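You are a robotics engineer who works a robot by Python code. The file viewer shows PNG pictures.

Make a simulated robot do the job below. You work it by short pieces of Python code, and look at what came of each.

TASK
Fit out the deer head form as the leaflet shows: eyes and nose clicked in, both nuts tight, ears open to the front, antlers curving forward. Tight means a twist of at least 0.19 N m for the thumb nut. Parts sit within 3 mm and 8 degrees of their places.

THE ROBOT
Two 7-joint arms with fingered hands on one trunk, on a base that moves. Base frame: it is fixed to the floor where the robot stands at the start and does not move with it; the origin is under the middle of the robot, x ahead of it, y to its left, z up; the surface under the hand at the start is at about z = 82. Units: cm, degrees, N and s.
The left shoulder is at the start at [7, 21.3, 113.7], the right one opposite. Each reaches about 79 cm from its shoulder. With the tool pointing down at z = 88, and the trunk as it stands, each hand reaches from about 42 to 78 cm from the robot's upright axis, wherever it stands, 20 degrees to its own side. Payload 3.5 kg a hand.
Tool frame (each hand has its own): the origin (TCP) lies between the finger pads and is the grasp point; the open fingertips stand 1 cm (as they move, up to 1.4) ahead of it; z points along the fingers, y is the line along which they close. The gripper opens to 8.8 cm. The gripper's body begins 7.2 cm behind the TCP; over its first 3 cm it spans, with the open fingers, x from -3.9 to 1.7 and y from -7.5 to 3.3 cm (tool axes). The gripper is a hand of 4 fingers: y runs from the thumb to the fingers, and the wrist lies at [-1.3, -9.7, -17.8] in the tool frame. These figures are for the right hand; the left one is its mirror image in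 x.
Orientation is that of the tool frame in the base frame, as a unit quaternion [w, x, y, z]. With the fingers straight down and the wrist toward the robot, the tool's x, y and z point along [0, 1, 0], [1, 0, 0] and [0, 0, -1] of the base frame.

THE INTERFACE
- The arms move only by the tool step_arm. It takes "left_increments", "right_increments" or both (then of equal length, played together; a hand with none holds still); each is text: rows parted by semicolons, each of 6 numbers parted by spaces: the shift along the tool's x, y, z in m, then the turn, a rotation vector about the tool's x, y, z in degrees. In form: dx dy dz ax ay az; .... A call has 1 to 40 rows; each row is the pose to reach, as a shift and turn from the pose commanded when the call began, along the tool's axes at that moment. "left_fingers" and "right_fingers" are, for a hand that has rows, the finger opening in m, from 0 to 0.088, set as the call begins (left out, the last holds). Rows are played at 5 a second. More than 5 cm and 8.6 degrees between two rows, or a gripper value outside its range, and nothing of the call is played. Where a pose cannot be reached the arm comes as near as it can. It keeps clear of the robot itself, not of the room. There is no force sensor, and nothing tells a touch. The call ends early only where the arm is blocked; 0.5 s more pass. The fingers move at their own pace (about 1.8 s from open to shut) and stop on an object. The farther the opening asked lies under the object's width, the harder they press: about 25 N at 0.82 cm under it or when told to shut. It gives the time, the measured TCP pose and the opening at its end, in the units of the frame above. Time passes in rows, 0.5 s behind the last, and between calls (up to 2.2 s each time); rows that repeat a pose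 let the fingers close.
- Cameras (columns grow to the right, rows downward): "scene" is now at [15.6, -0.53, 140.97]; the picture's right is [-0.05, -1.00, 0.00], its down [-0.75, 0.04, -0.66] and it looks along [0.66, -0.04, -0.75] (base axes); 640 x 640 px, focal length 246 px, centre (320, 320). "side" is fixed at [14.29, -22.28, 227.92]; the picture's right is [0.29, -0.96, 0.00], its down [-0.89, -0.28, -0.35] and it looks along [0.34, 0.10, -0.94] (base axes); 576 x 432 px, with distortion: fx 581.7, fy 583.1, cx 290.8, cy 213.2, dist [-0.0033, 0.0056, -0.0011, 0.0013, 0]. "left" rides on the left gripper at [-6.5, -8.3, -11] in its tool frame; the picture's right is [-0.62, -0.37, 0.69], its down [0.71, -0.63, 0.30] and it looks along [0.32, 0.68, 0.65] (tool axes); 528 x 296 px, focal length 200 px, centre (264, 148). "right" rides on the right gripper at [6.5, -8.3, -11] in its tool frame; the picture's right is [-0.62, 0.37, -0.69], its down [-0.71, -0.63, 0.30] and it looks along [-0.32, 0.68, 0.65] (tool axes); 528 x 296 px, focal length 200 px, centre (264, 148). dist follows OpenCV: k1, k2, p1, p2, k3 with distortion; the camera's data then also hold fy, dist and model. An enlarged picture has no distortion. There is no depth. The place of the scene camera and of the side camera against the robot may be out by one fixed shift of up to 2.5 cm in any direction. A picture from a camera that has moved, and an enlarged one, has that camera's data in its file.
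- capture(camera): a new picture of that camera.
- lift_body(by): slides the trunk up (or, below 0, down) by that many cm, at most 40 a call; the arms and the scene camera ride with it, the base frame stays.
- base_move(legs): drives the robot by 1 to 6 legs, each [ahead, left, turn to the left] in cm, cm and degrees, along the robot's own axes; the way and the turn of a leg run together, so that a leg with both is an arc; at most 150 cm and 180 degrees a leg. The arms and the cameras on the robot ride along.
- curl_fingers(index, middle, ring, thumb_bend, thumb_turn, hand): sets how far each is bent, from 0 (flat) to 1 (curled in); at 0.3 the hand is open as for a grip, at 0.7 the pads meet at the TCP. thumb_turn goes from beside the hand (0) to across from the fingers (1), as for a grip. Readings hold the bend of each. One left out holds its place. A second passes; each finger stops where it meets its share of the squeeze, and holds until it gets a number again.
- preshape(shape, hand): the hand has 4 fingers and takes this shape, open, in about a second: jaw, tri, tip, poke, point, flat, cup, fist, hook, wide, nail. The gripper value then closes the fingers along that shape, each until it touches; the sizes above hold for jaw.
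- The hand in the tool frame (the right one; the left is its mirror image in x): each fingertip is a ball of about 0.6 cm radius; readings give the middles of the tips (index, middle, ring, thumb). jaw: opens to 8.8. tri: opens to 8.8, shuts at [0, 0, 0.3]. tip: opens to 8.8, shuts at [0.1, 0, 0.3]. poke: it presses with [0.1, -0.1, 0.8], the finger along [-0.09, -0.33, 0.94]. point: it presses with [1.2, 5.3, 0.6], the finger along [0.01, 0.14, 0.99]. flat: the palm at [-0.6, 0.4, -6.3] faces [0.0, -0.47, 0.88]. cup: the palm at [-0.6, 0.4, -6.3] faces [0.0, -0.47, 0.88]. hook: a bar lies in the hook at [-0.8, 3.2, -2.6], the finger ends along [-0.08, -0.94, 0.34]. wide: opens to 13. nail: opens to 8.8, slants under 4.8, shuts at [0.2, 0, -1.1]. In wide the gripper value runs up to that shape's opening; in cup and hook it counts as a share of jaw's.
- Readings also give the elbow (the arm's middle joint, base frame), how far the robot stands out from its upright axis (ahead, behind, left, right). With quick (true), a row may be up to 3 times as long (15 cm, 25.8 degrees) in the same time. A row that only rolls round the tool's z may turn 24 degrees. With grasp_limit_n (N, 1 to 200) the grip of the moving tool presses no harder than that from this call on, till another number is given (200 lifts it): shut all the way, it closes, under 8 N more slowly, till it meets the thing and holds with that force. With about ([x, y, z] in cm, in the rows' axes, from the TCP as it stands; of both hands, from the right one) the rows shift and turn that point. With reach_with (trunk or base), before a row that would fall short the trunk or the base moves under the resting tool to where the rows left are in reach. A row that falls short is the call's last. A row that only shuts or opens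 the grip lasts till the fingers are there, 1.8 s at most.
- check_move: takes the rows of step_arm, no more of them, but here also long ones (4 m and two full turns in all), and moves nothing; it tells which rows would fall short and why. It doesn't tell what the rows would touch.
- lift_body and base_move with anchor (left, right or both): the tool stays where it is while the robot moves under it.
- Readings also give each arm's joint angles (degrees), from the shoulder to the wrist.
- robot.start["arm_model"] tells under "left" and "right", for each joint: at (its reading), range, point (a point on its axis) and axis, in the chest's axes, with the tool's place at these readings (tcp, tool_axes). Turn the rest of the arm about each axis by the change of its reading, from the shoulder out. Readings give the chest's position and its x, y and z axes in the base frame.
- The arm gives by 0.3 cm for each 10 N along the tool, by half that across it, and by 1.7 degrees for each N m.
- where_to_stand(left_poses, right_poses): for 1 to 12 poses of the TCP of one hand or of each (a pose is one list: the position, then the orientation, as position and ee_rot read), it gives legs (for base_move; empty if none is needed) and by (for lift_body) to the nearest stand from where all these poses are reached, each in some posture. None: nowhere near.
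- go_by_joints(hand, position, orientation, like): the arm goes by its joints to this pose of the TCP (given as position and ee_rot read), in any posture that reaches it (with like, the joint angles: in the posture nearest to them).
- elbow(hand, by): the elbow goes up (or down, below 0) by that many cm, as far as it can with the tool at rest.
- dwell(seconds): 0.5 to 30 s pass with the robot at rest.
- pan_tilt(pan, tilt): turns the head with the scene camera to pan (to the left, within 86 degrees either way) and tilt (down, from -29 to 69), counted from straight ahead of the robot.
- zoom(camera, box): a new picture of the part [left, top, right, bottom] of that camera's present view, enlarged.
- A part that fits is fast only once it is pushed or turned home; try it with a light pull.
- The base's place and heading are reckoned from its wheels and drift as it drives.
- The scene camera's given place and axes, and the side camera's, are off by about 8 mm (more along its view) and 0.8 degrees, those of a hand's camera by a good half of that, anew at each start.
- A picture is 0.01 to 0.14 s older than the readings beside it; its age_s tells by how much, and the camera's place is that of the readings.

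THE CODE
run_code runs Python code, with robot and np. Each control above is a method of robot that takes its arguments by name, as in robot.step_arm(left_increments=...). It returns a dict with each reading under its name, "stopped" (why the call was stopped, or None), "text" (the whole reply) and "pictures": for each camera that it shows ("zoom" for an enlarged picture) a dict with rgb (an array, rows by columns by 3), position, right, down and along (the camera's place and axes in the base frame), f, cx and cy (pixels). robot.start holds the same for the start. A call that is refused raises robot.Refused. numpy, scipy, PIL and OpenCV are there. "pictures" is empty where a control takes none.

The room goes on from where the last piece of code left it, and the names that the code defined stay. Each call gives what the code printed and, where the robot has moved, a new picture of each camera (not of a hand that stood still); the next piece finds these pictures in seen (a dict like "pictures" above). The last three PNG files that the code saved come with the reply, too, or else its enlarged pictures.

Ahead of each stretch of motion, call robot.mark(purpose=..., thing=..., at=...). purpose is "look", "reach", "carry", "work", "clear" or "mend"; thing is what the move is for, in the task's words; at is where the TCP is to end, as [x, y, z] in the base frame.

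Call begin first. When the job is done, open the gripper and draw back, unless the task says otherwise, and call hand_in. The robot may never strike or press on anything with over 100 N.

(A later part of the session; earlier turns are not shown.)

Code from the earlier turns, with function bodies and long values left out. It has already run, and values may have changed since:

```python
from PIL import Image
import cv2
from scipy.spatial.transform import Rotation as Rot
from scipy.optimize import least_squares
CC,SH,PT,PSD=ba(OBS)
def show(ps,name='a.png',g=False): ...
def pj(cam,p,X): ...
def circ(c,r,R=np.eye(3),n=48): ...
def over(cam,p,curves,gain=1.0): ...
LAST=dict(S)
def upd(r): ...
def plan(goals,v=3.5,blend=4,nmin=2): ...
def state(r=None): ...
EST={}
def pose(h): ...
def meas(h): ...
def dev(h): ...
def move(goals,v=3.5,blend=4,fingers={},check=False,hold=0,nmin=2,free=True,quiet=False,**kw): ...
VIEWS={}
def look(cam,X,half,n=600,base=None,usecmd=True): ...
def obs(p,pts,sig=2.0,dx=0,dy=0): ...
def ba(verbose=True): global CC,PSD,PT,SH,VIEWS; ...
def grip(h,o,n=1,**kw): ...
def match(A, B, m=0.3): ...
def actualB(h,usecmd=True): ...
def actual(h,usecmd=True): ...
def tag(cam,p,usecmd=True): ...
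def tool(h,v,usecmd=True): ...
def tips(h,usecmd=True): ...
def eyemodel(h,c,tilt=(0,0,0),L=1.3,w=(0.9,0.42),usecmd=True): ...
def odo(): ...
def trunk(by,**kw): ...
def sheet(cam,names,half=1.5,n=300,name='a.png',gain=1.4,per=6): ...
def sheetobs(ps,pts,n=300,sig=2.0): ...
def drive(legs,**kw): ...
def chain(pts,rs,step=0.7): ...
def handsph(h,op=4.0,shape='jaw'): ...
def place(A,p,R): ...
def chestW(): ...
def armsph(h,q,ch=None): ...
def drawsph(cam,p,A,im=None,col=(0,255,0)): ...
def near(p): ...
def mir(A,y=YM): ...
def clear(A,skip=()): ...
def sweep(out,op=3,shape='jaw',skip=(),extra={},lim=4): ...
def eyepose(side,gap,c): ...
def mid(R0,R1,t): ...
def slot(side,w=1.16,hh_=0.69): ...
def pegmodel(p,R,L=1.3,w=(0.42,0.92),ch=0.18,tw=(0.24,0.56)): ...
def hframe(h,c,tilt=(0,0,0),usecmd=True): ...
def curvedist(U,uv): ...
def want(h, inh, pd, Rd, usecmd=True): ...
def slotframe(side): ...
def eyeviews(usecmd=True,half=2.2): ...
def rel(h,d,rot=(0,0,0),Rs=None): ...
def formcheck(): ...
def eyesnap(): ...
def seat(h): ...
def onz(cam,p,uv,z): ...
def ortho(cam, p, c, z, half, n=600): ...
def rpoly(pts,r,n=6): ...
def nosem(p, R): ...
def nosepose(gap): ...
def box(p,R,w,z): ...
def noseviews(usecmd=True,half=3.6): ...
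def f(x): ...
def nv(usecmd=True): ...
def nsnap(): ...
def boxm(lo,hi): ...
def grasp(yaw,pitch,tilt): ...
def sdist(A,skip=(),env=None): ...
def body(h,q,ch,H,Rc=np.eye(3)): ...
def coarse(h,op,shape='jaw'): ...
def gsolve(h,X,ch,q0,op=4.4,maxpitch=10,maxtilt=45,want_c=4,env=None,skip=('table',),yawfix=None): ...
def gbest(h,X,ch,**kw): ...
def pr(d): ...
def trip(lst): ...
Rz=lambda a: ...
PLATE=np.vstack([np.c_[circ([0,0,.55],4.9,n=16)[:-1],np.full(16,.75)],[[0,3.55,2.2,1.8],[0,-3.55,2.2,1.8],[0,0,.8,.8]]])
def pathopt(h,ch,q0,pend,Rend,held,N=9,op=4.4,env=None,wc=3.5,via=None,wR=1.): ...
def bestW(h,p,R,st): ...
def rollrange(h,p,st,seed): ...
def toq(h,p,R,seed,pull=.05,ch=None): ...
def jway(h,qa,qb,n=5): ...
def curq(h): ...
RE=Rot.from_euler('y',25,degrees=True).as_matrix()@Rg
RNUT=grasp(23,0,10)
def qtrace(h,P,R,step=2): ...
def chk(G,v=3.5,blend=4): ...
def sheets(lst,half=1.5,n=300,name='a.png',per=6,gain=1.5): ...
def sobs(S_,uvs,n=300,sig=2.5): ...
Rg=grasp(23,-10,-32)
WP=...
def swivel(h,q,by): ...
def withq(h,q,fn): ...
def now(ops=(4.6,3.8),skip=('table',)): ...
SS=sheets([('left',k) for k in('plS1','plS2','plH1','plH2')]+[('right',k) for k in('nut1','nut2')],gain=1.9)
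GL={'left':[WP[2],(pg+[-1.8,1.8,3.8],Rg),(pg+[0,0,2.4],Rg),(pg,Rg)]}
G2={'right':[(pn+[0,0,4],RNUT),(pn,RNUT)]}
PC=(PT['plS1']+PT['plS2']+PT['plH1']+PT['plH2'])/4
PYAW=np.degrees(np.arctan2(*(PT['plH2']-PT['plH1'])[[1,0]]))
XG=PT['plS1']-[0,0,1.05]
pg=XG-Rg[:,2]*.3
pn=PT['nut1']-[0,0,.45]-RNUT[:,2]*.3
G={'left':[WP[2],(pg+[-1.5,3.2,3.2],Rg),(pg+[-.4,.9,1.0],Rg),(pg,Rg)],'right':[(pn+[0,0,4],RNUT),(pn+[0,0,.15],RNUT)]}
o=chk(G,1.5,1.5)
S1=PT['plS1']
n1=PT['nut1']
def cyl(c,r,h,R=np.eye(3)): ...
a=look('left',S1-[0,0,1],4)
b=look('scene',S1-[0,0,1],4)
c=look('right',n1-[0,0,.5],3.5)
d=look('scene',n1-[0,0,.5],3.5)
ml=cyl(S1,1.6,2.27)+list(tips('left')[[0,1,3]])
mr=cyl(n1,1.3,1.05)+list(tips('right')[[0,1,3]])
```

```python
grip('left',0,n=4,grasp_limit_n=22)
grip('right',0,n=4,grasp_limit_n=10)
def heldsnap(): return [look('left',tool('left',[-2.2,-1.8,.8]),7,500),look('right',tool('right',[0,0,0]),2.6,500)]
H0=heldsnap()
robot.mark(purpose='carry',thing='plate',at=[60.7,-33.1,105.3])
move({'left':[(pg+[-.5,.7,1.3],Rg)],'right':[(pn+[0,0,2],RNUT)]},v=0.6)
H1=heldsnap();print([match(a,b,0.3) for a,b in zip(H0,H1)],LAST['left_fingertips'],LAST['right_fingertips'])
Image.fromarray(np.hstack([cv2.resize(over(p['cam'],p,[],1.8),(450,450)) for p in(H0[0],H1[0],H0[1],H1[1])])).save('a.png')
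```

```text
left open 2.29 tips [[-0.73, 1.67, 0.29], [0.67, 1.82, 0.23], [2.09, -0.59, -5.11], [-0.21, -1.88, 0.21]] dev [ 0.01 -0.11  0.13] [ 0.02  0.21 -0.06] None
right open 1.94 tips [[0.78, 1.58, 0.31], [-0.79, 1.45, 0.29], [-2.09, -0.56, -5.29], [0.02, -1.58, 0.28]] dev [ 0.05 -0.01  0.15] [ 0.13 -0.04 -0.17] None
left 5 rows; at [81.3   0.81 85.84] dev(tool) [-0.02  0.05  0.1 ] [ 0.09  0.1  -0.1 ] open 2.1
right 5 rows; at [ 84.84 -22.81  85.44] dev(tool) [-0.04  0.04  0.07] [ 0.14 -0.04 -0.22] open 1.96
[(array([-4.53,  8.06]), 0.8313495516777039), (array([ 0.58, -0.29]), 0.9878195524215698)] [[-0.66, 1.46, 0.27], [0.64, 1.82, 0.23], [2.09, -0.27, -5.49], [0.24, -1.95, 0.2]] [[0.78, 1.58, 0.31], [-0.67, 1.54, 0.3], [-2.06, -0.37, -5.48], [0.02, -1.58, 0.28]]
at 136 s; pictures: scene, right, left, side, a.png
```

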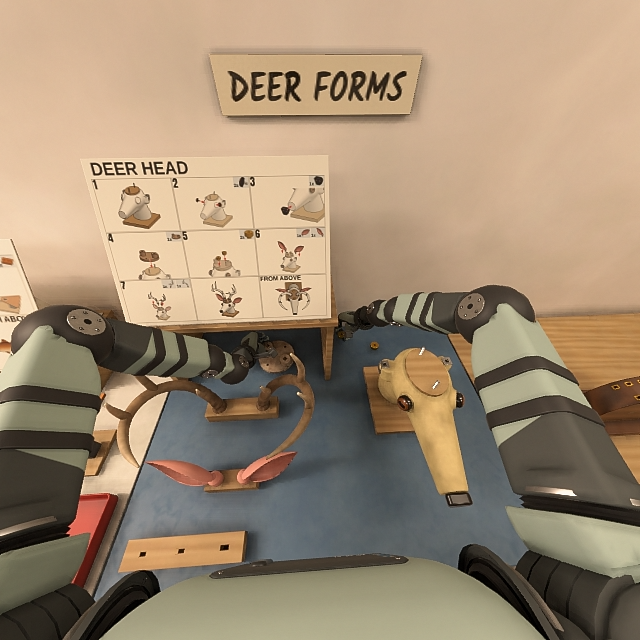

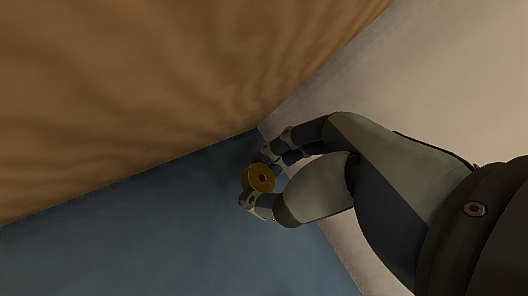

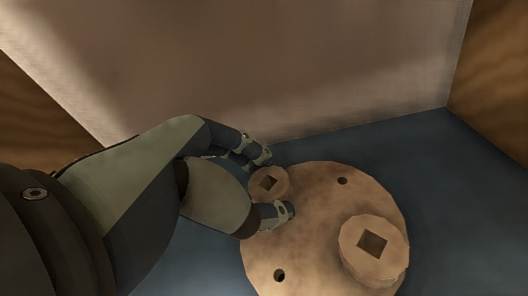

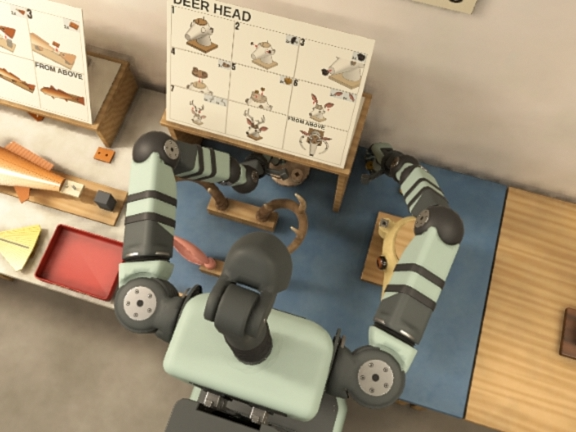

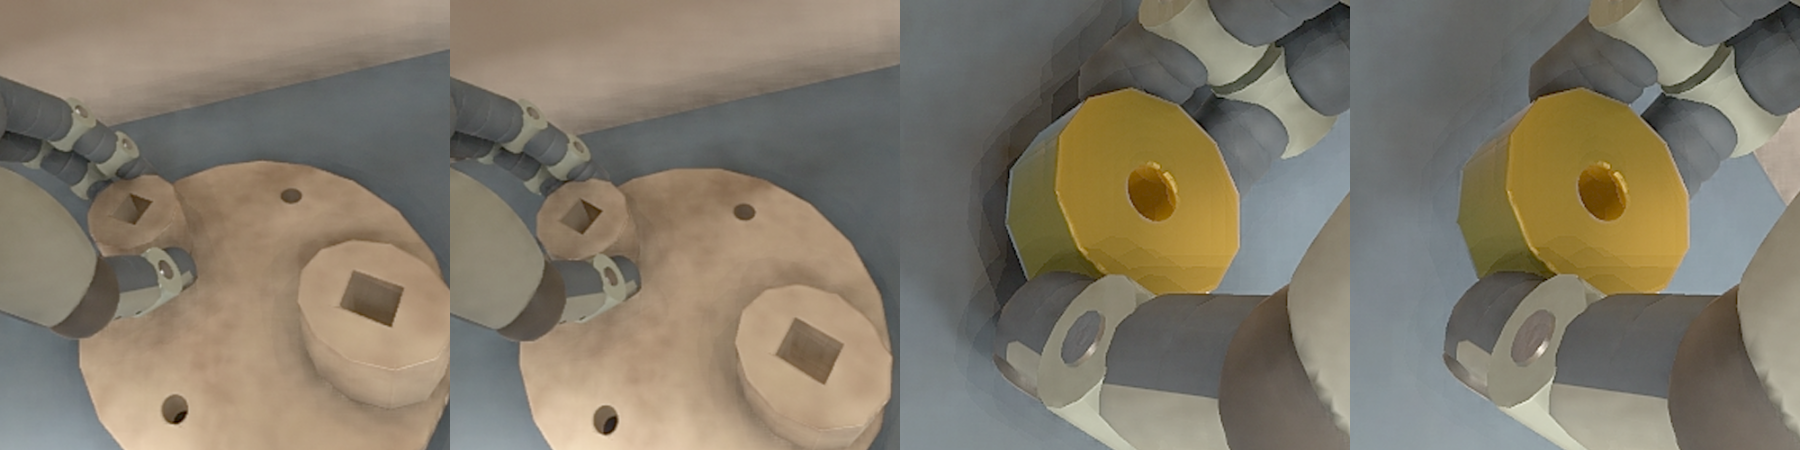

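```python
PLM={'H1':[-4.0,0,1.12],'H2':[4.0,0,1.12],'S1':[0,3.61,3.39],'S2':[0,-3.61,3.39]}
def fitplate(views,p0,R0):
    def f(x):
        R=Rot.from_rotvec(x[3:]).as_matrix()@R0;return np.concatenate([pj(p['cam'],p,x[:3]+R@PLM[k])[0]-uv for p,d in views for k,uv in d.items()])
    r=least_squares(f,np.r_[p0,0,0,0]);return r.x[:3],Rot.from_rotvec(r.x[3:]).as_matrix()@R0,np.abs(r.fun).max()
s=500/450
PLC=np.r_[PC[:2],81.95]
p,R,e=fitplate([(H0[0],dict(S1=np.array([133,211])*s,S2=np.array([372,298])*s,H1=np.array([175,409])*s,H2=np.array([291,195])*s))],PLC,Rz(PYAW));print(p,np.degrees(Rot.from_matrix(R@Rz(-PYAW)).as_rotvec()),e,PLC)
p,R,e=fitplate([(H1[0],dict(S1=np.array([133,217])*s,S2=np.array([360,350])*s,H1=np.array([155,419])*s,H2=np.array([294,211])*s))],PLC,Rz(PYAW));print(p,np.degrees(Rot.from_matrix(R@Rz(-PYAW)).as_rotvec()),e)
print('lowest rim',circ(p,5.45,R)[:,2].min());print((tips('left')-p-R@PLM['S1'])@R)
a=look('left',p+R@PLM['S1']-[0,0,.8],3.2,600);b=look('scene',p+[0,0,1],7,600);c=look('side',p+[0,0,1],7,600)
def platem(p,R): return [circ(p+R[:,2]*1.12,5.45,R),circ(p+R@PLM['S1'],1.6,R),circ(p+R@PLM['S2'],1.6,R),circ(p+R@PLM['H1'],.37,R),circ(p+R@PLM['H2'],.37,R)]
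show([over(q['cam'],q,platem(p,R),1.8) for q in(a,b,c)])
```

```text
[79.87 -2.87 81.86] [-0.37 -0.88  0.39] 2.358316829614637 [79.91 -3.01 81.95]
[79.32 -1.69 82.65] [ 3.04 -6.46 -5.54] 2.0823690979941603
lowest rim 81.97613705179481
[[ 1.47  0.94 -0.47]
 [ 0.65  1.81 -1.11]
 [-4.18  1.71  2.88]
 [-0.79 -1.7  -1.06]]
at 136 s; pictures: a.png
```

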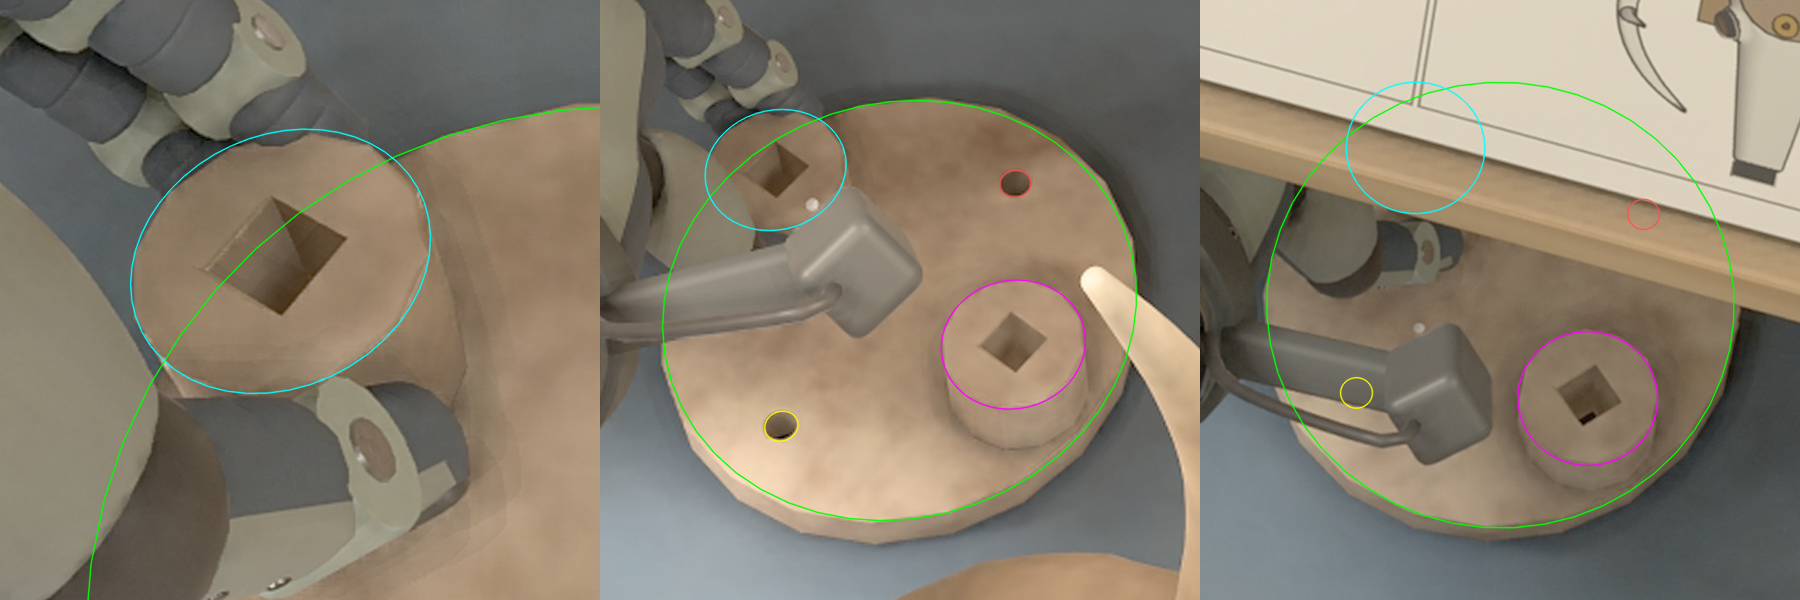

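```python
INP=np.r_[actual('left')[1].T@(p-actual('left')[0]),np.degrees(Rot.from_matrix(actual('left')[1].T@R).as_rotvec())]
def platetrack(show_=True,usecmd=True):
    # refit the plate's pose in the hand by matching the hand camera's picture against the reference
    p,R=hframe('left',INP[:3],INP[3:],usecmd);views=[];ims=[]
    for k in PLM:
        q=look('left',p+R@PLM[k],1.7,200,usecmd=usecmd);s,mx=match(PREF[k],q,0.26);views.append((q,{k:pj('left',q,p+R@PLM[k])[0]+s}));ims.append(q['rgb'])
        if mx<.8: print('weak',k,mx)
    p2,R2,e=fitplate(views,p,R);pa,Ra=actual('left',usecmd)
    print('change',p2-p,np.degrees(Rot.from_matrix(R2@R.T).as_rotvec()),'res',round(e,1),'lowest',round(circ(p2,5.45,R2)[:,2].min(),2),'tips',np.round((tips('left')-p2-R2@PLM['S1'])@R2,2)[[0,1,3]].tolist())
    return np.r_[Ra.T@(p2-pa),np.degrees(Rot.from_matrix(Ra.T@R2).as_rotvec())],p2,R2
PREF={k:look('left',p+R@PLM[k],1.7,200) for k in PLM}
move({'left':[(pg+[-.9,1.3,2.5],Rg)]},v=0.5,hold=2)
INP2,p,R=platetrack();print(LAST['left_fingertips'])
a=look('left',p+[0,0,1.5],7,600);b=look('scene',p+[0,0,1],7,600)
show([over(q['cam'],q,platem(p,R),1.8) for q in(a,b)])
```

```text
left 4 rows; at [80.9   1.41 87.04] dev(tool) [0.19 0.02 0.08] [ 0.09  0.1  -0.1 ] open 2.14
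change [ 0.03 -0.12  0.06] [0.84 1.42 1.56] res 0.5 lowest 83.29 tips [[1.39, 0.96, -0.48], [0.61, 1.85, -1.14], [-0.71, -1.78, -0.94]]
[[-0.66, 1.46, 0.27], [0.64, 1.82, 0.23], [2.09, -0.27, -5.49], [-0.09, -1.98, 0.17]]
at 137 s; pictures: scene, left, side, a.png
```

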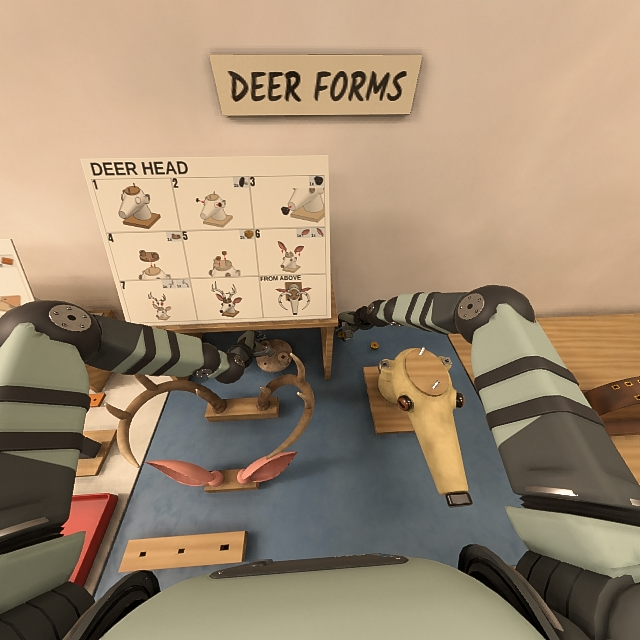

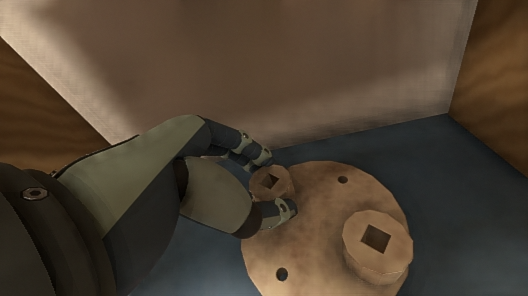

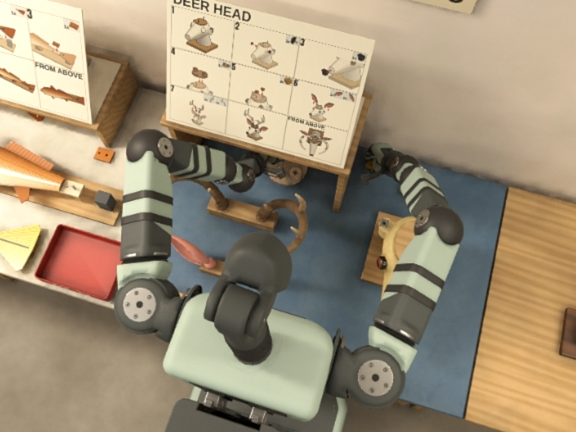

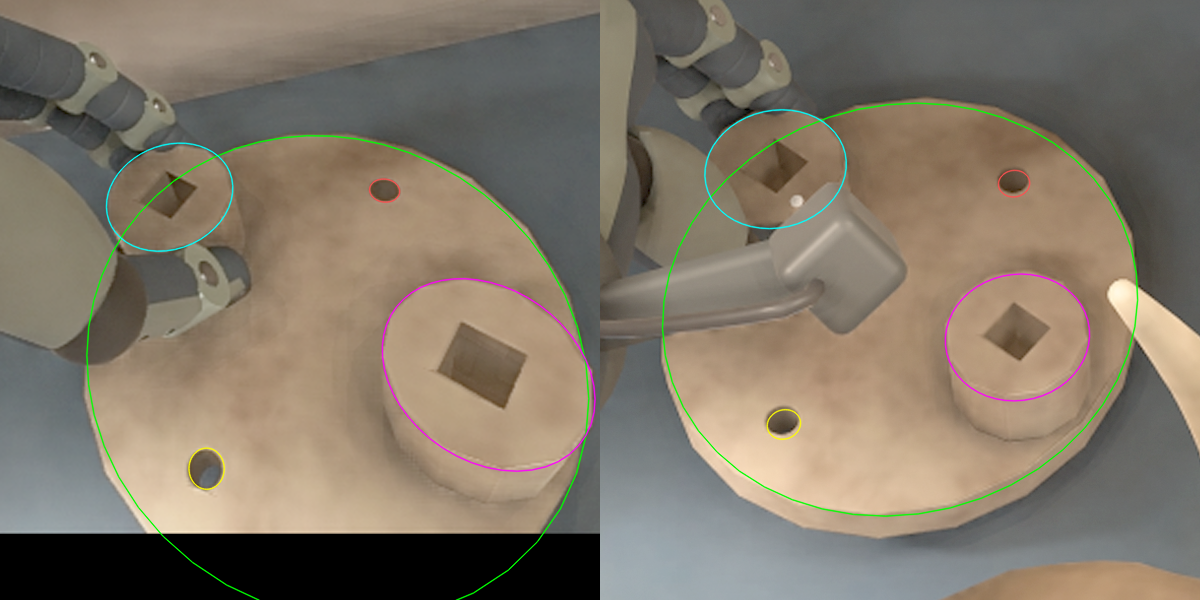

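```python
INP=INP2
held=place(PLATE,INP[:3],Rot.from_rotvec(np.radians(INP[3:])).as_matrix())
G={'left':[(WP[i][0]+[0,0,.4 if i<7 else 0],WP[i][1]) for i in(2,3,4,5,6,7,8)]+[(np.array([59.5,7,113.]),RE)],'right':[([83.5,-24.5,95],RNUT),([80,-27,110],RNUT),([76,-29,114],RNUT)]}
o=chk(G,2.2,2.5);sweep(o,3,extra={'left':held},skip=('table',));qtrace('left',*o['left'],3)
```

```text
25 rows: every row is in reach
left joint margin 5 last q [155.  57.  59. 139.  69. -12.  24.] err 0.0 {'antR': (2.3, 12), 'antL': (2.8, 14), 'shelf': (2.6, 11)}
right joint margin 23 last q [147.  32.  30.  98.  21. -24. -36.] err 0.0 {'shelf': (2.6, 6), 'legR': (2.2, 0), 'wall': (2.0, 0), 'leaflet': (3.9, 7)}
arm-arm 15.5
1 [80.  2. 87.] [103.  23.  29.  99.   4.  44.   2.] 0.0 [ 55.  20. 125.]
4 [77.  5. 91.] [112.  28.  31. 111.  23.  47.   8.] 0.0 [ 54.  22. 128.]
7 [73.  8. 94.] [120.  36.  32. 122.  33.  44.  17.] 0.0 [ 51.  25. 131.]
10 [71.  9. 96.] [124.  44.  33. 126.  35.  38.  23.] 0.0 [ 48.  29. 131.]
13 [68.  9. 98.] [130.  53.  35. 130.  39.  28.  29.] 0.0 [ 44.  32. 131.]
16 [ 65.   8. 101.] [138.  59.  38. 132.  46.  12.  30.] 0.0 [ 41.  34. 132.]
19 [ 63.   8. 105.] [144.  58.  43. 132.  55.  -4.  24.] 0.0 [ 40.  34. 133.]
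22 [ 60.   7. 109.] [151.  56.  51. 134.  63. -12.  19.] 0.0 [ 39.  33. 136.]
25 [ 59.   7. 113.] [155.  57.  59. 139.  69. -12.  24.] 0.0 [ 37.  33. 136.]
at 137 s; pictures: scene, side
```

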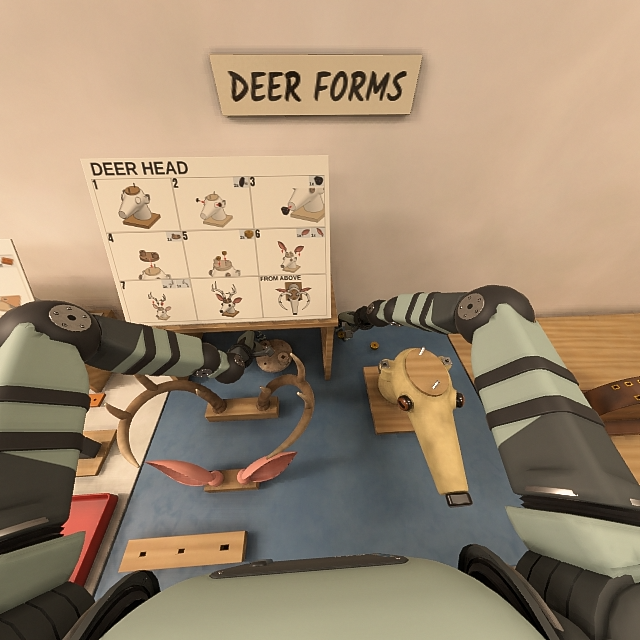

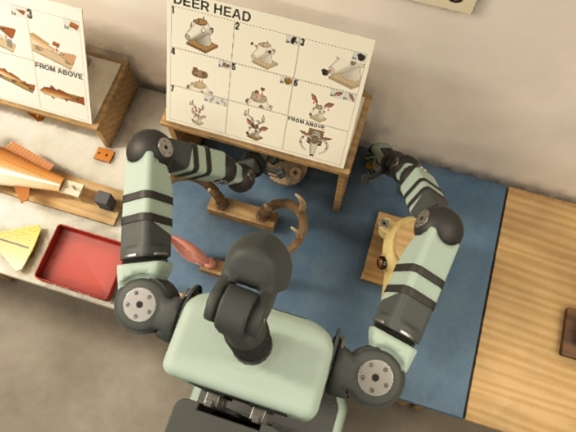

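```python
G['left']=G['left'][:-1]+[(np.array([59.8,7,111.5]),RE)]
move(G,v=2.2,blend=2.5)
INP2,p,R=platetrack();print(LAST['left_fingertips']);state()
a=look('left',p+[0,0,1.5],7,600);b=look('right',tool('right',[0,0,0]),2.6,600)
show([over('left',a,platem(p,R),1.8),over('right',b,[],1.5)])
held=place(PLATE,INP2[:3],Rot.from_rotvec(np.radians(INP2[3:])).as_matrix())
for dz in(4,7):
  for h in EST:
    H=handsph(h,3) if h=='right' else np.vstack([handsph(h,3),held])
    A=np.vstack([place(H,*pose(h)),armsph(h,curq(h))]);print(h,dz,[round(float(sdist(A+np.r_[-18*t,-33*t,dz,0]).min()),1) for t in np.linspace(0,1,11)])
```

```text
left 25 rows; at [ 59.8   7.  111.5] dev(tool) [0.09 0.03 0.15] [0.17 0.12 0.44] open 2.17
right 25 rows; at [ 76. -29. 114.] dev(tool) [ 0.03 -0.05  0.08] [ 0.14 -0.04 -0.22] open 1.71
change [ 0.12 -0.07  0.  ] [-1.23 -0.84  2.46] res 0.8 lowest 107.69 tips [[1.5, 0.84, -0.48], [0.69, 1.77, -1.18], [-0.74, -1.76, -1.08]]
[[-0.66, 1.46, 0.27], [0.72, 1.8, 0.28], [2.09, -0.27, -5.49], [0.05, -1.95, 0.26]]
left [ 59.8    7.   111.48] z [-0.057, -0.422, -0.905] y [0.901, 0.368, -0.229] open 2.17 q [158.3, 54.7, 50.6, 140.3, 63.0, -9.3, 24.0] elb [35.9, 32.39, 137.33]
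right [ 75.99 -29.   113.99] z [-0.068, 0.16, -0.985] y [0.92, 0.391, -0.0] open 1.71 q [151.3, 27.2, 20.6, 99.3, 11.1, -25.5, -30.5] elb [42.34, -45.3, 142.75]
t 142.3 stopped None base [20.14, -11.4, -0.4] chest [20.67, -11.54, 120.45]
left 4 [7.2, 6.5, 4.8, 3.4, 2.9, 3.6, 5.7, 7.7, 10.2, 13.2, 14.0]
right 4 [9.1, 12.4, 12.9, 12.6, 13.4, 14.3, 15.8, 17.7, 19.8, 21.9, 24.1]
left 7 [7.2, 8.1, 6.9, 6.3, 5.9, 6.4, 7.9, 10.1, 12.2, 14.9, 16.8]
right 7 [9.1, 12.4, 14.4, 15.5, 16.1, 16.9, 18.2, 20.1, 22.1, 24.2, 26.5]
at 142 s; pictures: scene, right, left, side, a.png
```

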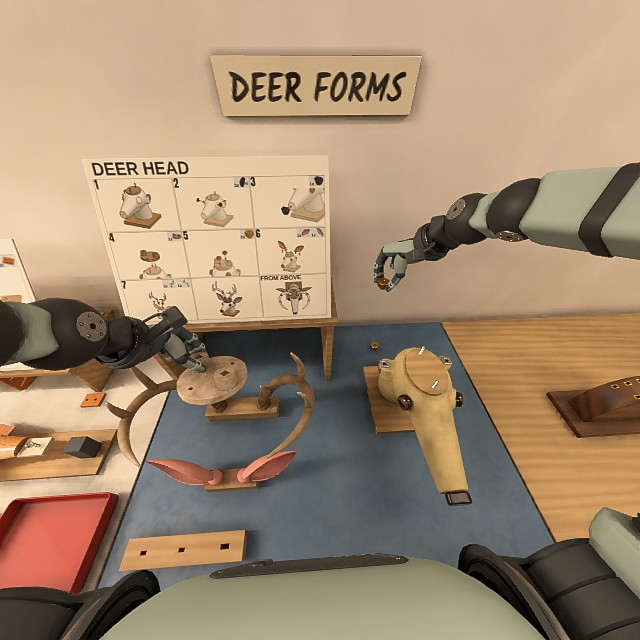

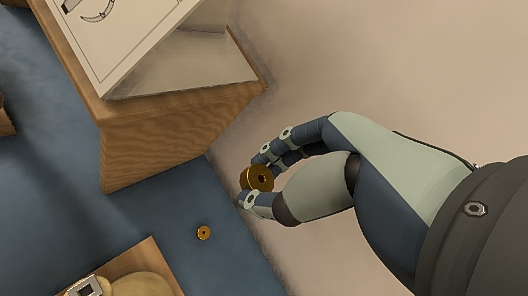

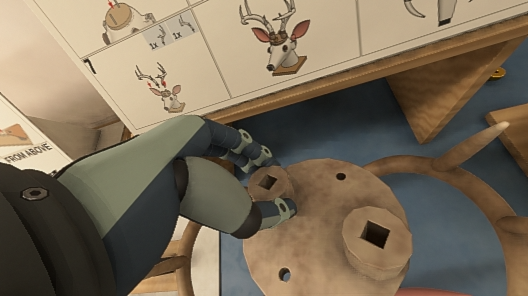

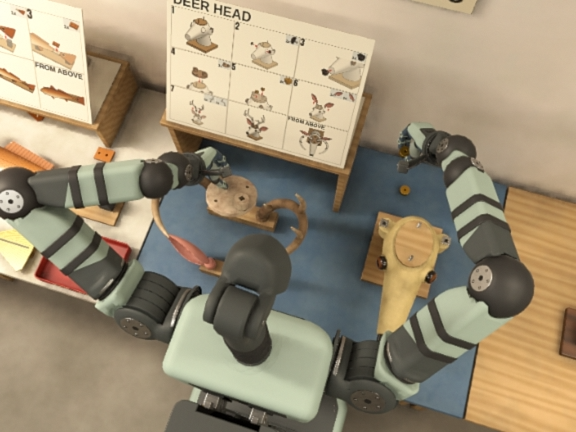

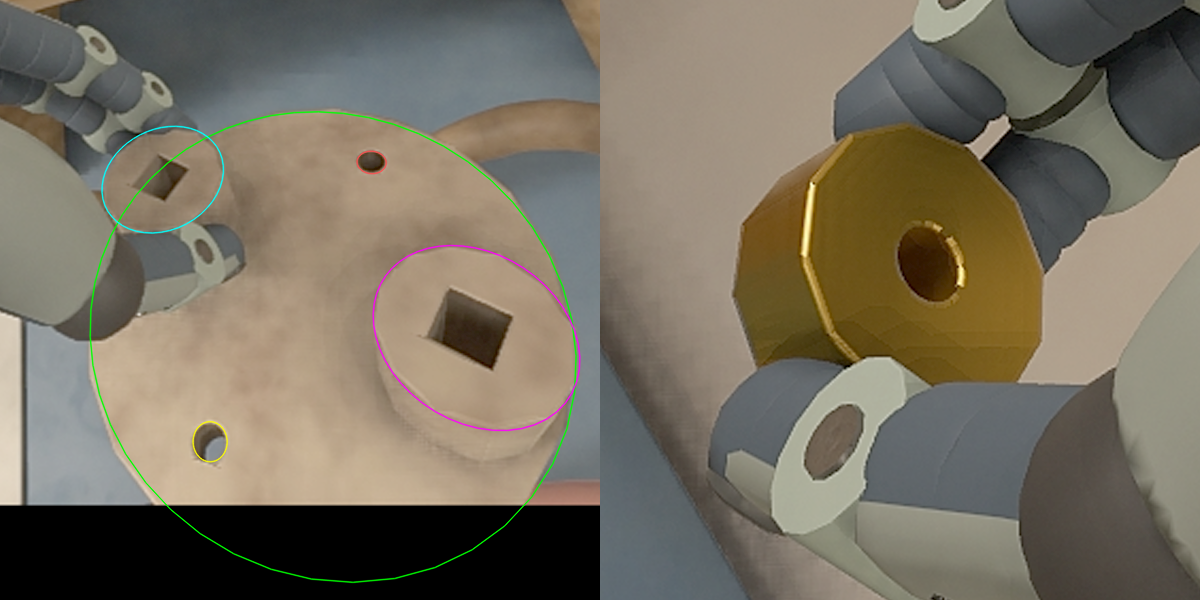

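```python
INP=INP2
trunk(6.5)
drive([[-18,-33.6,0.4]])
INP2,p,R=platetrack()
SS=sheets([('scene',k) for k in('hole1','rackFR','earL','earR','studF_top','studB_top','arackFL','arackFR','nut2','studF_bot','studB_bot','antRt2')],half=2)
```

```text
left (array([0.1 , 0.04, 0.13]), array([0.15, 0.11, 0.38]))
right (array([-0.11,  0.11,  0.25]), array([ 0.12, -0.03, -0.19]))
base [2.4, -45.72, 0.3]
change [ 0.14 -0.2   0.08] [0.45 1.25 2.66] res 0.8 lowest 114.19 tips [[1.47, 0.84, -0.46], [0.7, 1.79, -1.19], [-0.7, -1.7, -0.97]]
at 147 s; pictures: scene, right, left, side, a.png
```

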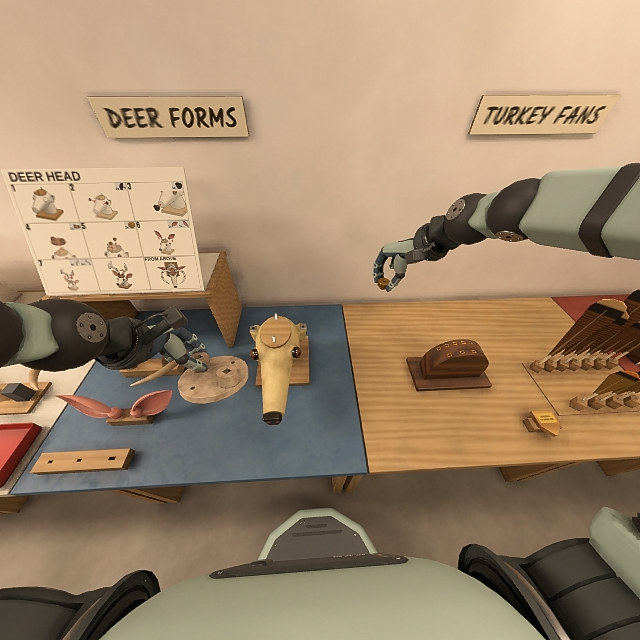

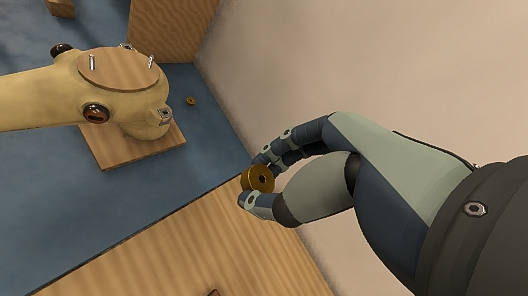

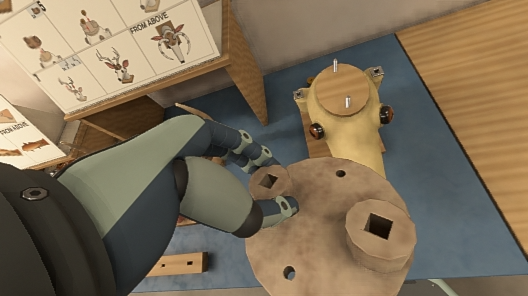

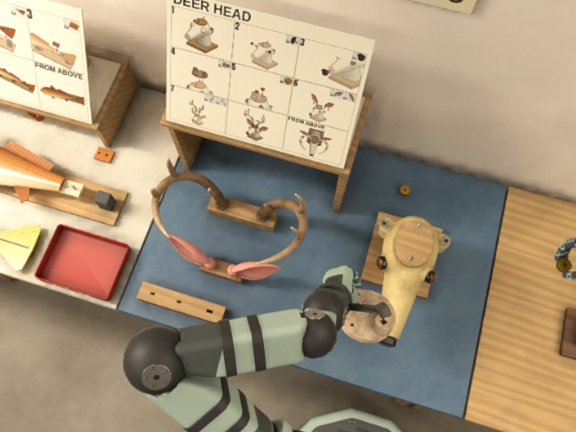

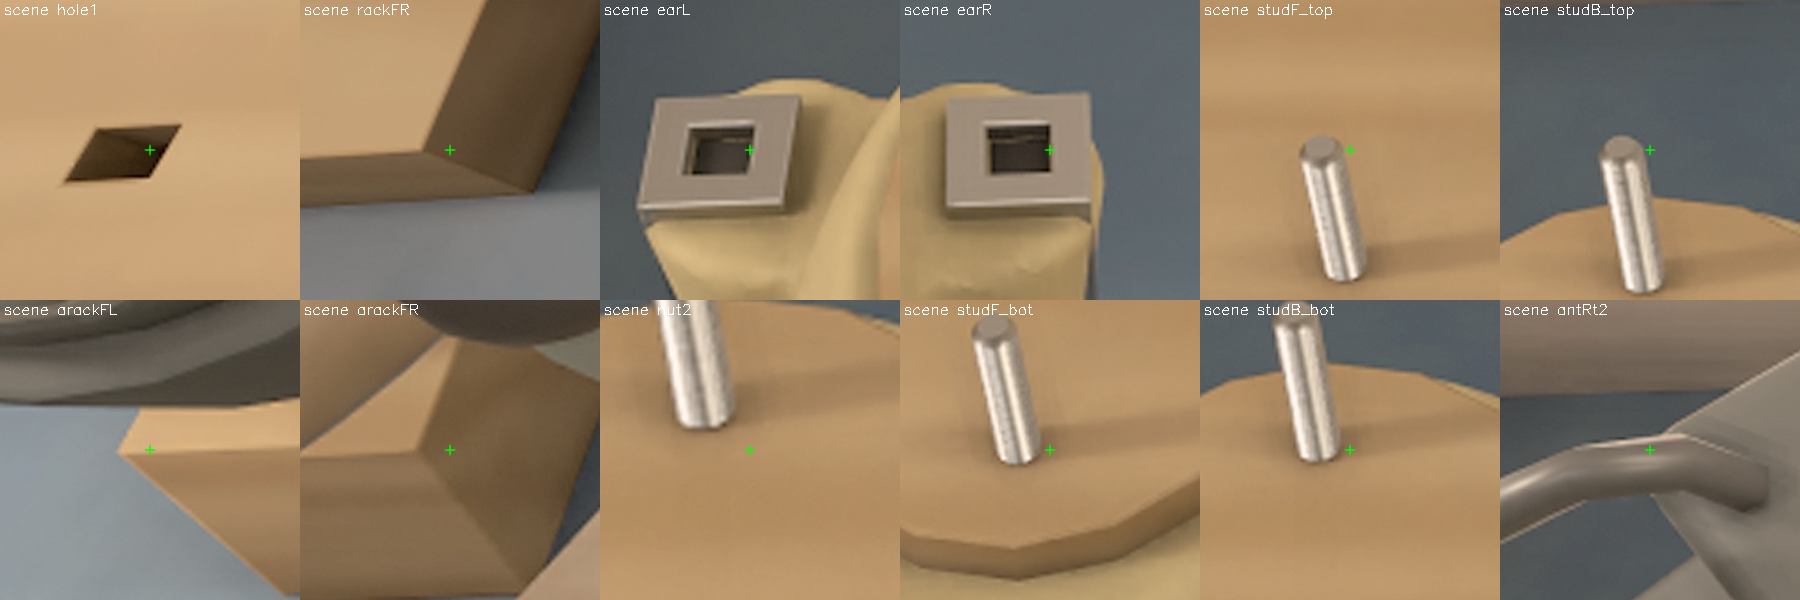

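```python
sobs(SS,[(122,154),(423,151),(719,149),(1019,147),(1321,150),(1621,149),(118,454),(416,451),None,(1018,449),(1318,447)],sig=2)
ba(False)
INP=INP2
ST=(PT['studF_top']+PT['studB_top'])/2;ZP=(PT['studF_bot'][2]+PT['studB_bot'][2])/2;FY=np.degrees(np.arctan2(*(PT['studB_top']-PT['studF_top'])[[1,0]]));print(ST,ZP,FY)
pd,Rd=want('left',INP,ST+[0,0,1.6],Rz(FY))
G={'left':[(pd+[-3,1,5],mid(pose('left')[1],Rd,.85)),(pd,Rd)]}
held=place(PLATE,INP[:3],Rot.from_rotvec(np.radians(INP[3:])).as_matrix())
o=chk(G,2.2);sweep(o,3,extra={'left':held})
o=chk({'left':G['left']+[(pd-[0,0,4.5],Rd)]},2.2)
move(G,v=2.2)
INP,p,R=platetrack();print(p-ST,np.degrees(Rot.from_matrix(R).as_rotvec()));state()
def plateviews(p,R,n=300,half=1.1):
    V=[];ims=[]
    for cam in('left','scene','side','right'):
        for k in('H1','H2','S2'):
            q=look(cam,p+R@PLM[k],half,n);V.append((q,k));ims.append(over(cam,q,[circ(p+R@PLM[k],.37,R) if k!='S2' else box(p+R@PLM[k],R,(1.08,1.08),0)]+([circ(PT['studF_top' if k=='H1' else 'studB_top'],.22)] if k!='S2' else []),1.7))
    Image.fromarray(np.vstack([np.hstack(ims[:6]),np.hstack(ims[6:])])).save('a.png');return V
V=plateviews(p,R)
```

```text
rms 0.55 stand [ 0.25 -0.41 -0.11] [0.13 0.13 0.11]
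  out arackFL ('left', 0) [-2.97 -0.71]
  out baseFL ('left', 8.4) [-3.95 -0.18]
[ 60.72 -36.62 105.33] 102.75360523323918 0.09760879155342696
13 rows: every row is in reach
left joint margin 4 last q [127.   4.  43. 105.  65.  19.  71.] err 0.0 {'form': (1.5, 12)}
arm-arm 17.2
15 rows: every row is in reach
left 13 rows; at [ 60.7  -33.03 109.54] dev(tool) [-0.01  0.1   0.02] [-0.34  0.11 -0.08] open 2.1
change [-0.27  0.19 -0.14] [ 1.59 -0.53 -3.61] res 1.5 lowest 106.65 tips [[1.5, 0.83, -0.45], [0.67, 1.72, -1.2], [-0.58, -1.9, -0.9]]
[-0.26  0.21  1.49] [ 1.67 -0.55 -3.35]
left [ 60.72 -33.01 109.54] z [0.478, -0.22, -0.851] y [0.544, 0.834, 0.09] open 2.1 q [124.9, 6.8, 46.9, 104.9, 69.5, 21.3, 69.9] elb [34.54, -22.66, 142.59]
right [ 58.11 -62.66 120.4 ] z [-0.071, 0.158, -0.985] y [0.915, 0.403, -0.001] open 1.83 q [151.5, 27.5, 21.0, 99.6, 11.7, -25.3, -30.7] elb [24.6, -79.0, 149.37]
t 150.3 stopped None base [2.4, -45.72, 0.3] chest [2.77, -45.48, 126.92]
at 150 s; pictures: scene, left, side, a.png
```

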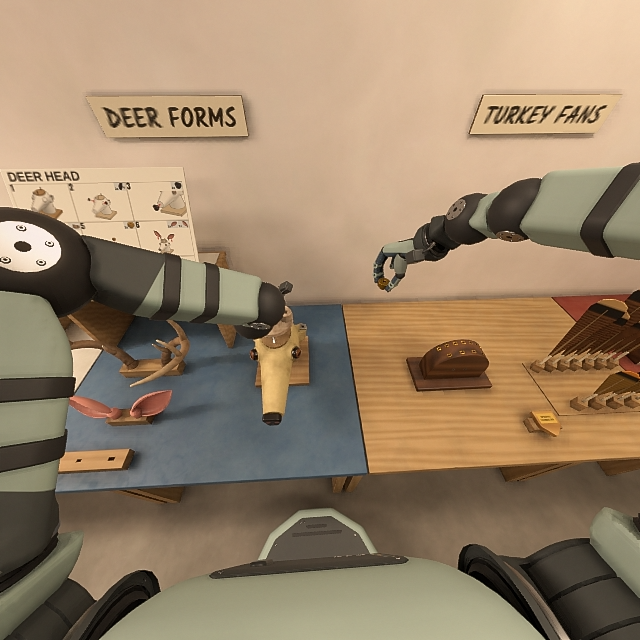

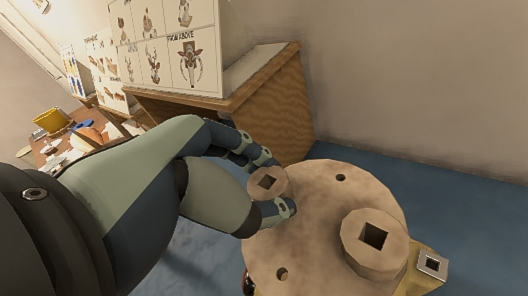

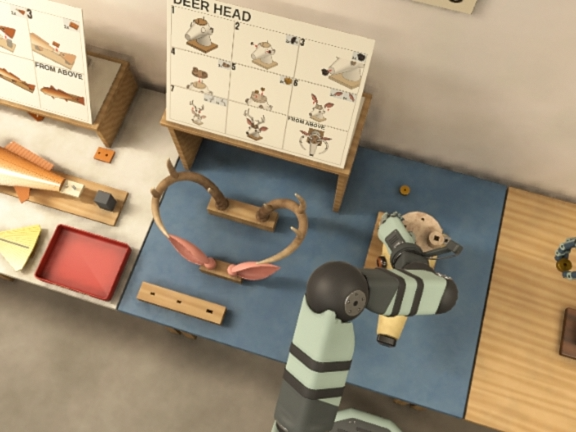

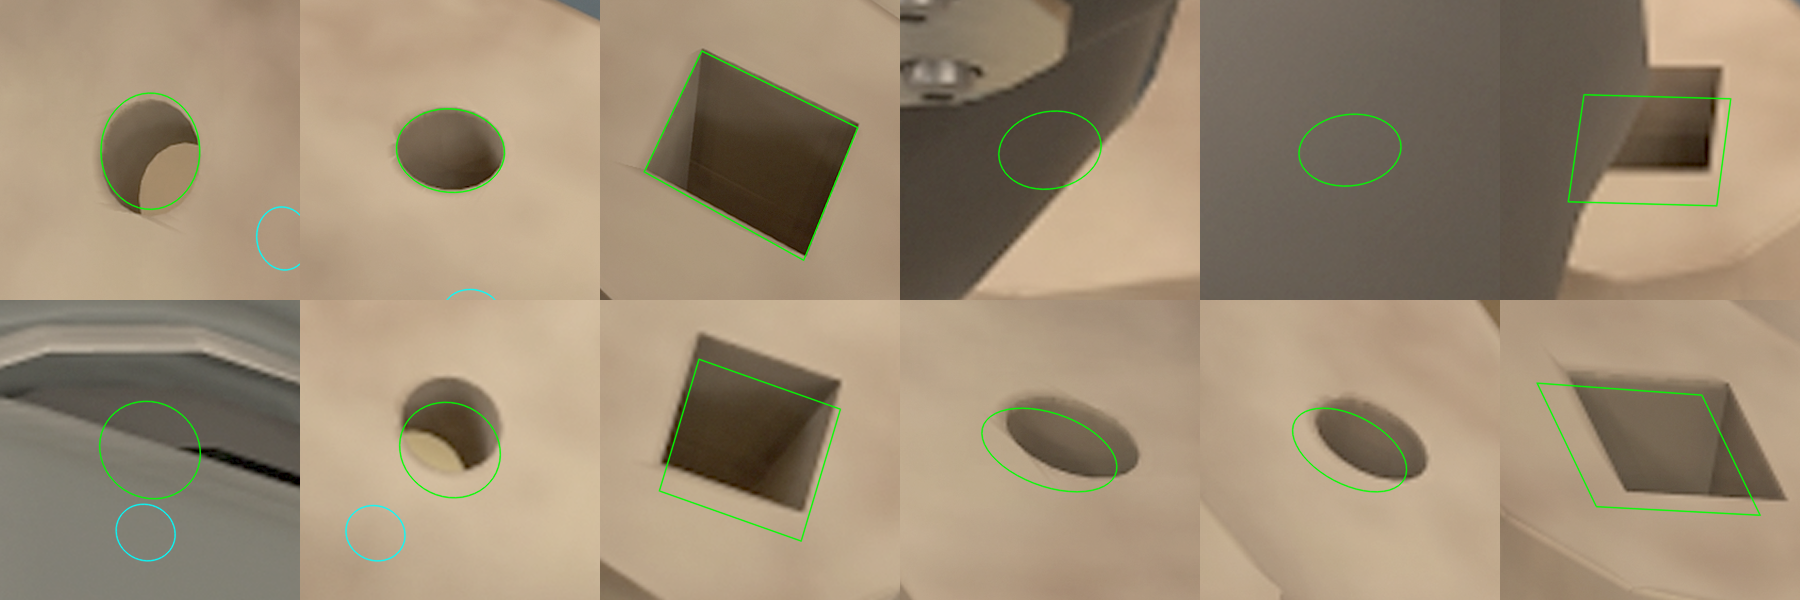

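```python
SS=sheets([('left','earR'),('right','earR'),('right','studF_bot'),('right','studB_bot'),('right','nut2'),('scene','earR'),('scene','hole1'),('scene','rackFR'),('right','baseFR'),('side','earR'),('left','shelfR'),('right','arackFR')],half=1.5)
```

```text
at 150 s; pictures: a.png
```

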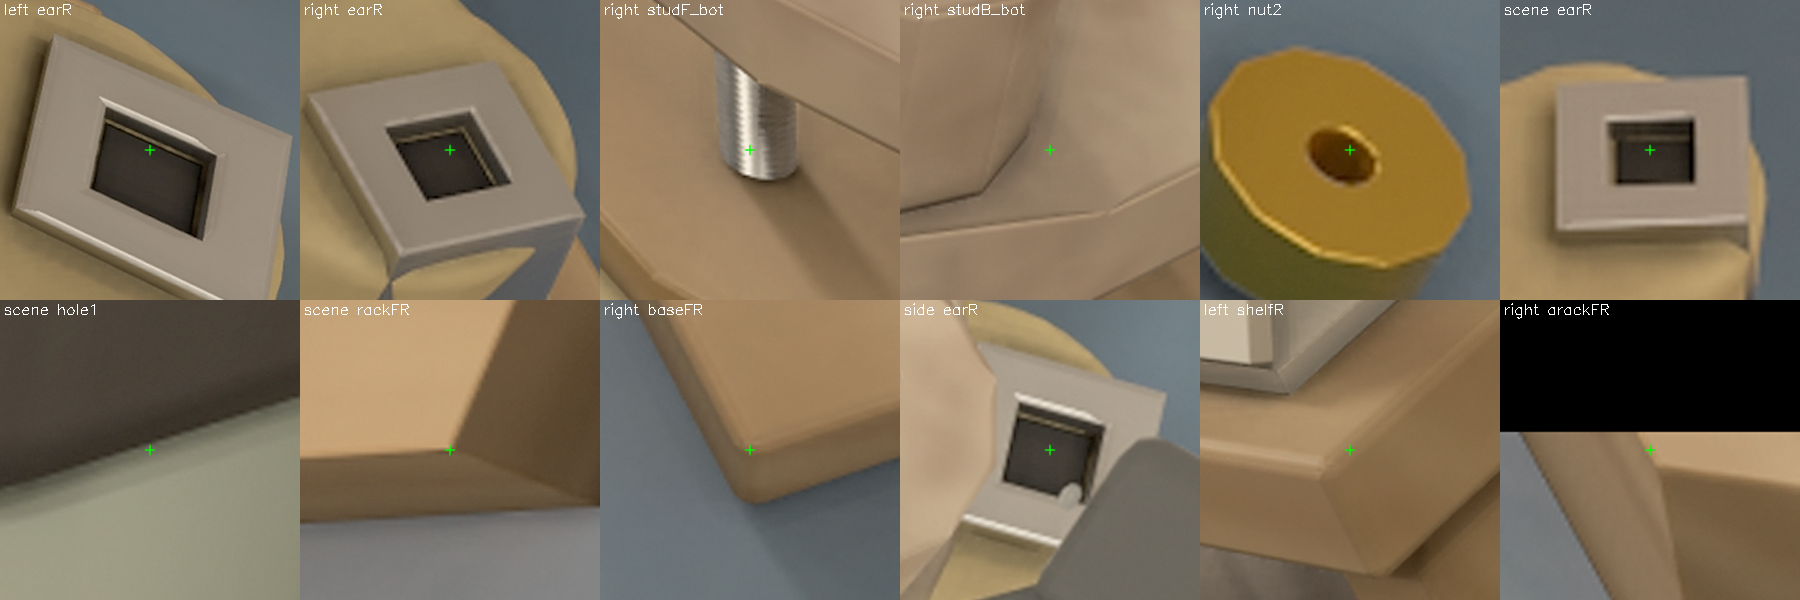

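```python
sobs(SS,[(152,171),(450,154),(759,160),None,(1343,156),(1651,150),None,(452,450),None,(1053,449)],sig=2)
uvs=[(150,157),(450,149),(752,153),None,None,(1642,118),None,(451,424),(752,423),(1071,436),(1372,437),(1677,436)]
for (q,k),uv in zip(V,uvs):
    if uv: obs(q,{'p1'+k:(uv[0]%300,uv[1]%300)},2.5)
ba(False)
print(VIEWS[('left',LAST['time'])],VIEWS[('right',LAST['time'])])
views=[(q,{k:np.array(uv)%300}) for (q,k),uv in zip(V,uvs) if uv]
s1=look('left',p+R@PLM['S1'],1.7,200);sh_,mx=match(PREF['S1'],s1,.26);views.append((s1,{'S1':pj('left',s1,p+R@PLM['S1'])[0]+sh_}))
p,R,e=fitplate(views,p,R);ST=(PT['studF_top']+PT['studB_top'])/2
print(e,p-ST,np.degrees(Rot.from_matrix(R).as_rotvec()))
for k,s in(('H1','studF_top'),('H2','studB_top')): print(k,PT['p1'+k]-PT[s],p+R@PLM[k]-PT[s],p+R@(np.array(PLM[k])*[1,1,0])-PT[s])
print(PT['p1S2']-ST,p+R@PLM['S2']-ST)
```

```text
rms 0.55 stand [ 0.28 -0.33 -0.12] [0.09 0.11 0.08]
  out arackFL ('left', 0) [-3.01 -0.76]
  out baseFL ('left', 8.4) [-3.9  -0.34]
[-0.   -0.12  0.01  0.03 -0.02 -0.01] [-0.02  0.01 -0.08  0.03  0.05  0.01]
2.2237369817639774 [-0.16  0.26  1.68] [ 1.6  -0.44 -3.17]
H1 [-0.18  0.45  2.79] [-0.17  0.46  2.78] [-0.16  0.49  1.66]
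H2 [-0.17 -0.01  2.83] [-0.18 -0.01  2.83] [-0.17  0.02  1.71]
[-0.39 -3.44  4.96] [-0.39 -3.44  4.97]
at 150 s; pictures: 626_zoom.png
```

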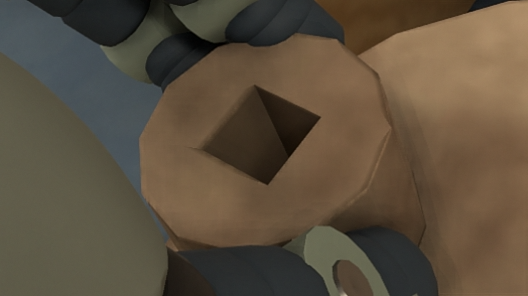

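```python
FE=[('left',k) for k in PLM]+[('side','H2'),('side','S2'),('right','H1'),('right','H2'),('right','S2')]
PREF2={(c_,k):look(c_,p+R@PLM[k],1.6,240) for c_,k in FE};EREF={c_:look(c_,PT['earR'],1.6,240) for c_ in('left','right')}
pa,Ra=actual('left');INP=np.r_[Ra.T@(p-pa),np.degrees(Rot.from_matrix(Ra.T@R).as_rotvec())]
def platemeas(usecmd=True):
    p,R=hframe('left',INP[:3],INP[3:],usecmd);views=[];offs={'side':0}
    for c_ in EREF:
        s,mx=match(EREF[c_],look(c_,PT['earR'],1.6,240,usecmd=usecmd),.28);offs[c_]=s if mx>.85 else 0;print('  earR',c_,s,round(mx,2))
    for c_,k in FE:
        q=look(c_,p+R@PLM[k],1.6,240,usecmd=usecmd);s,mx=match(PREF2[(c_,k)],q,.3)
        if mx>.85: views.append((q,{k:pj(c_,q,p+R@PLM[k])[0]+s-offs[c_]}))
        else: print('  weak',c_,k,round(mx,2))
    p,R,e=fitplate(views,p,R);print('res',round(e,1),p-ST,np.degrees(Rot.from_matrix(R).as_rotvec()))
    for k,s in(('H1','studF_top'),('H2','studB_top')): print(k,'underside - stud top',p+R@(np.array(PLM[k])*[1,1,0])-PT[s])
    pa,Ra=actual('left',usecmd);return np.r_[Ra.T@(p-pa),np.degrees(Rot.from_matrix(Ra.T@R).as_rotvec())],p,R
FY=np.degrees(np.arctan2(*(PT['studB_top']-PT['studF_top'])[[1,0]]))
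move({'left':[want('left',INP,ST+[0,0,.3],Rz(FY))]},v=0.4,free=False)
INP,p,R=platemeas();print(LAST['left_fingertips'])
V=plateviews(p,R)
```

```text
left 5 rows; at [ 60.74 -33.12 108.06] dev(tool) [-0.16  0.25 -0.08] [ 0.06 -0.32  0.18] open 2.1
  earR left [-0.32  6.14] 0.98
  earR right [2.16 1.73] 1.0
res 1.4 [0.08 0.01 0.38] [-1.04  0.34  1.4 ]
H1 underside - stud top [ 0.09 -0.07  0.4 ]
H2 underside - stud top [0.08 0.1  0.35]
[[-0.67, 1.49, 0.23], [0.84, 1.83, 0.31], [2.09, -0.27, -5.49], [-0.16, -1.93, 0.18]]
at 152 s; pictures: scene, left, side, a.png
```

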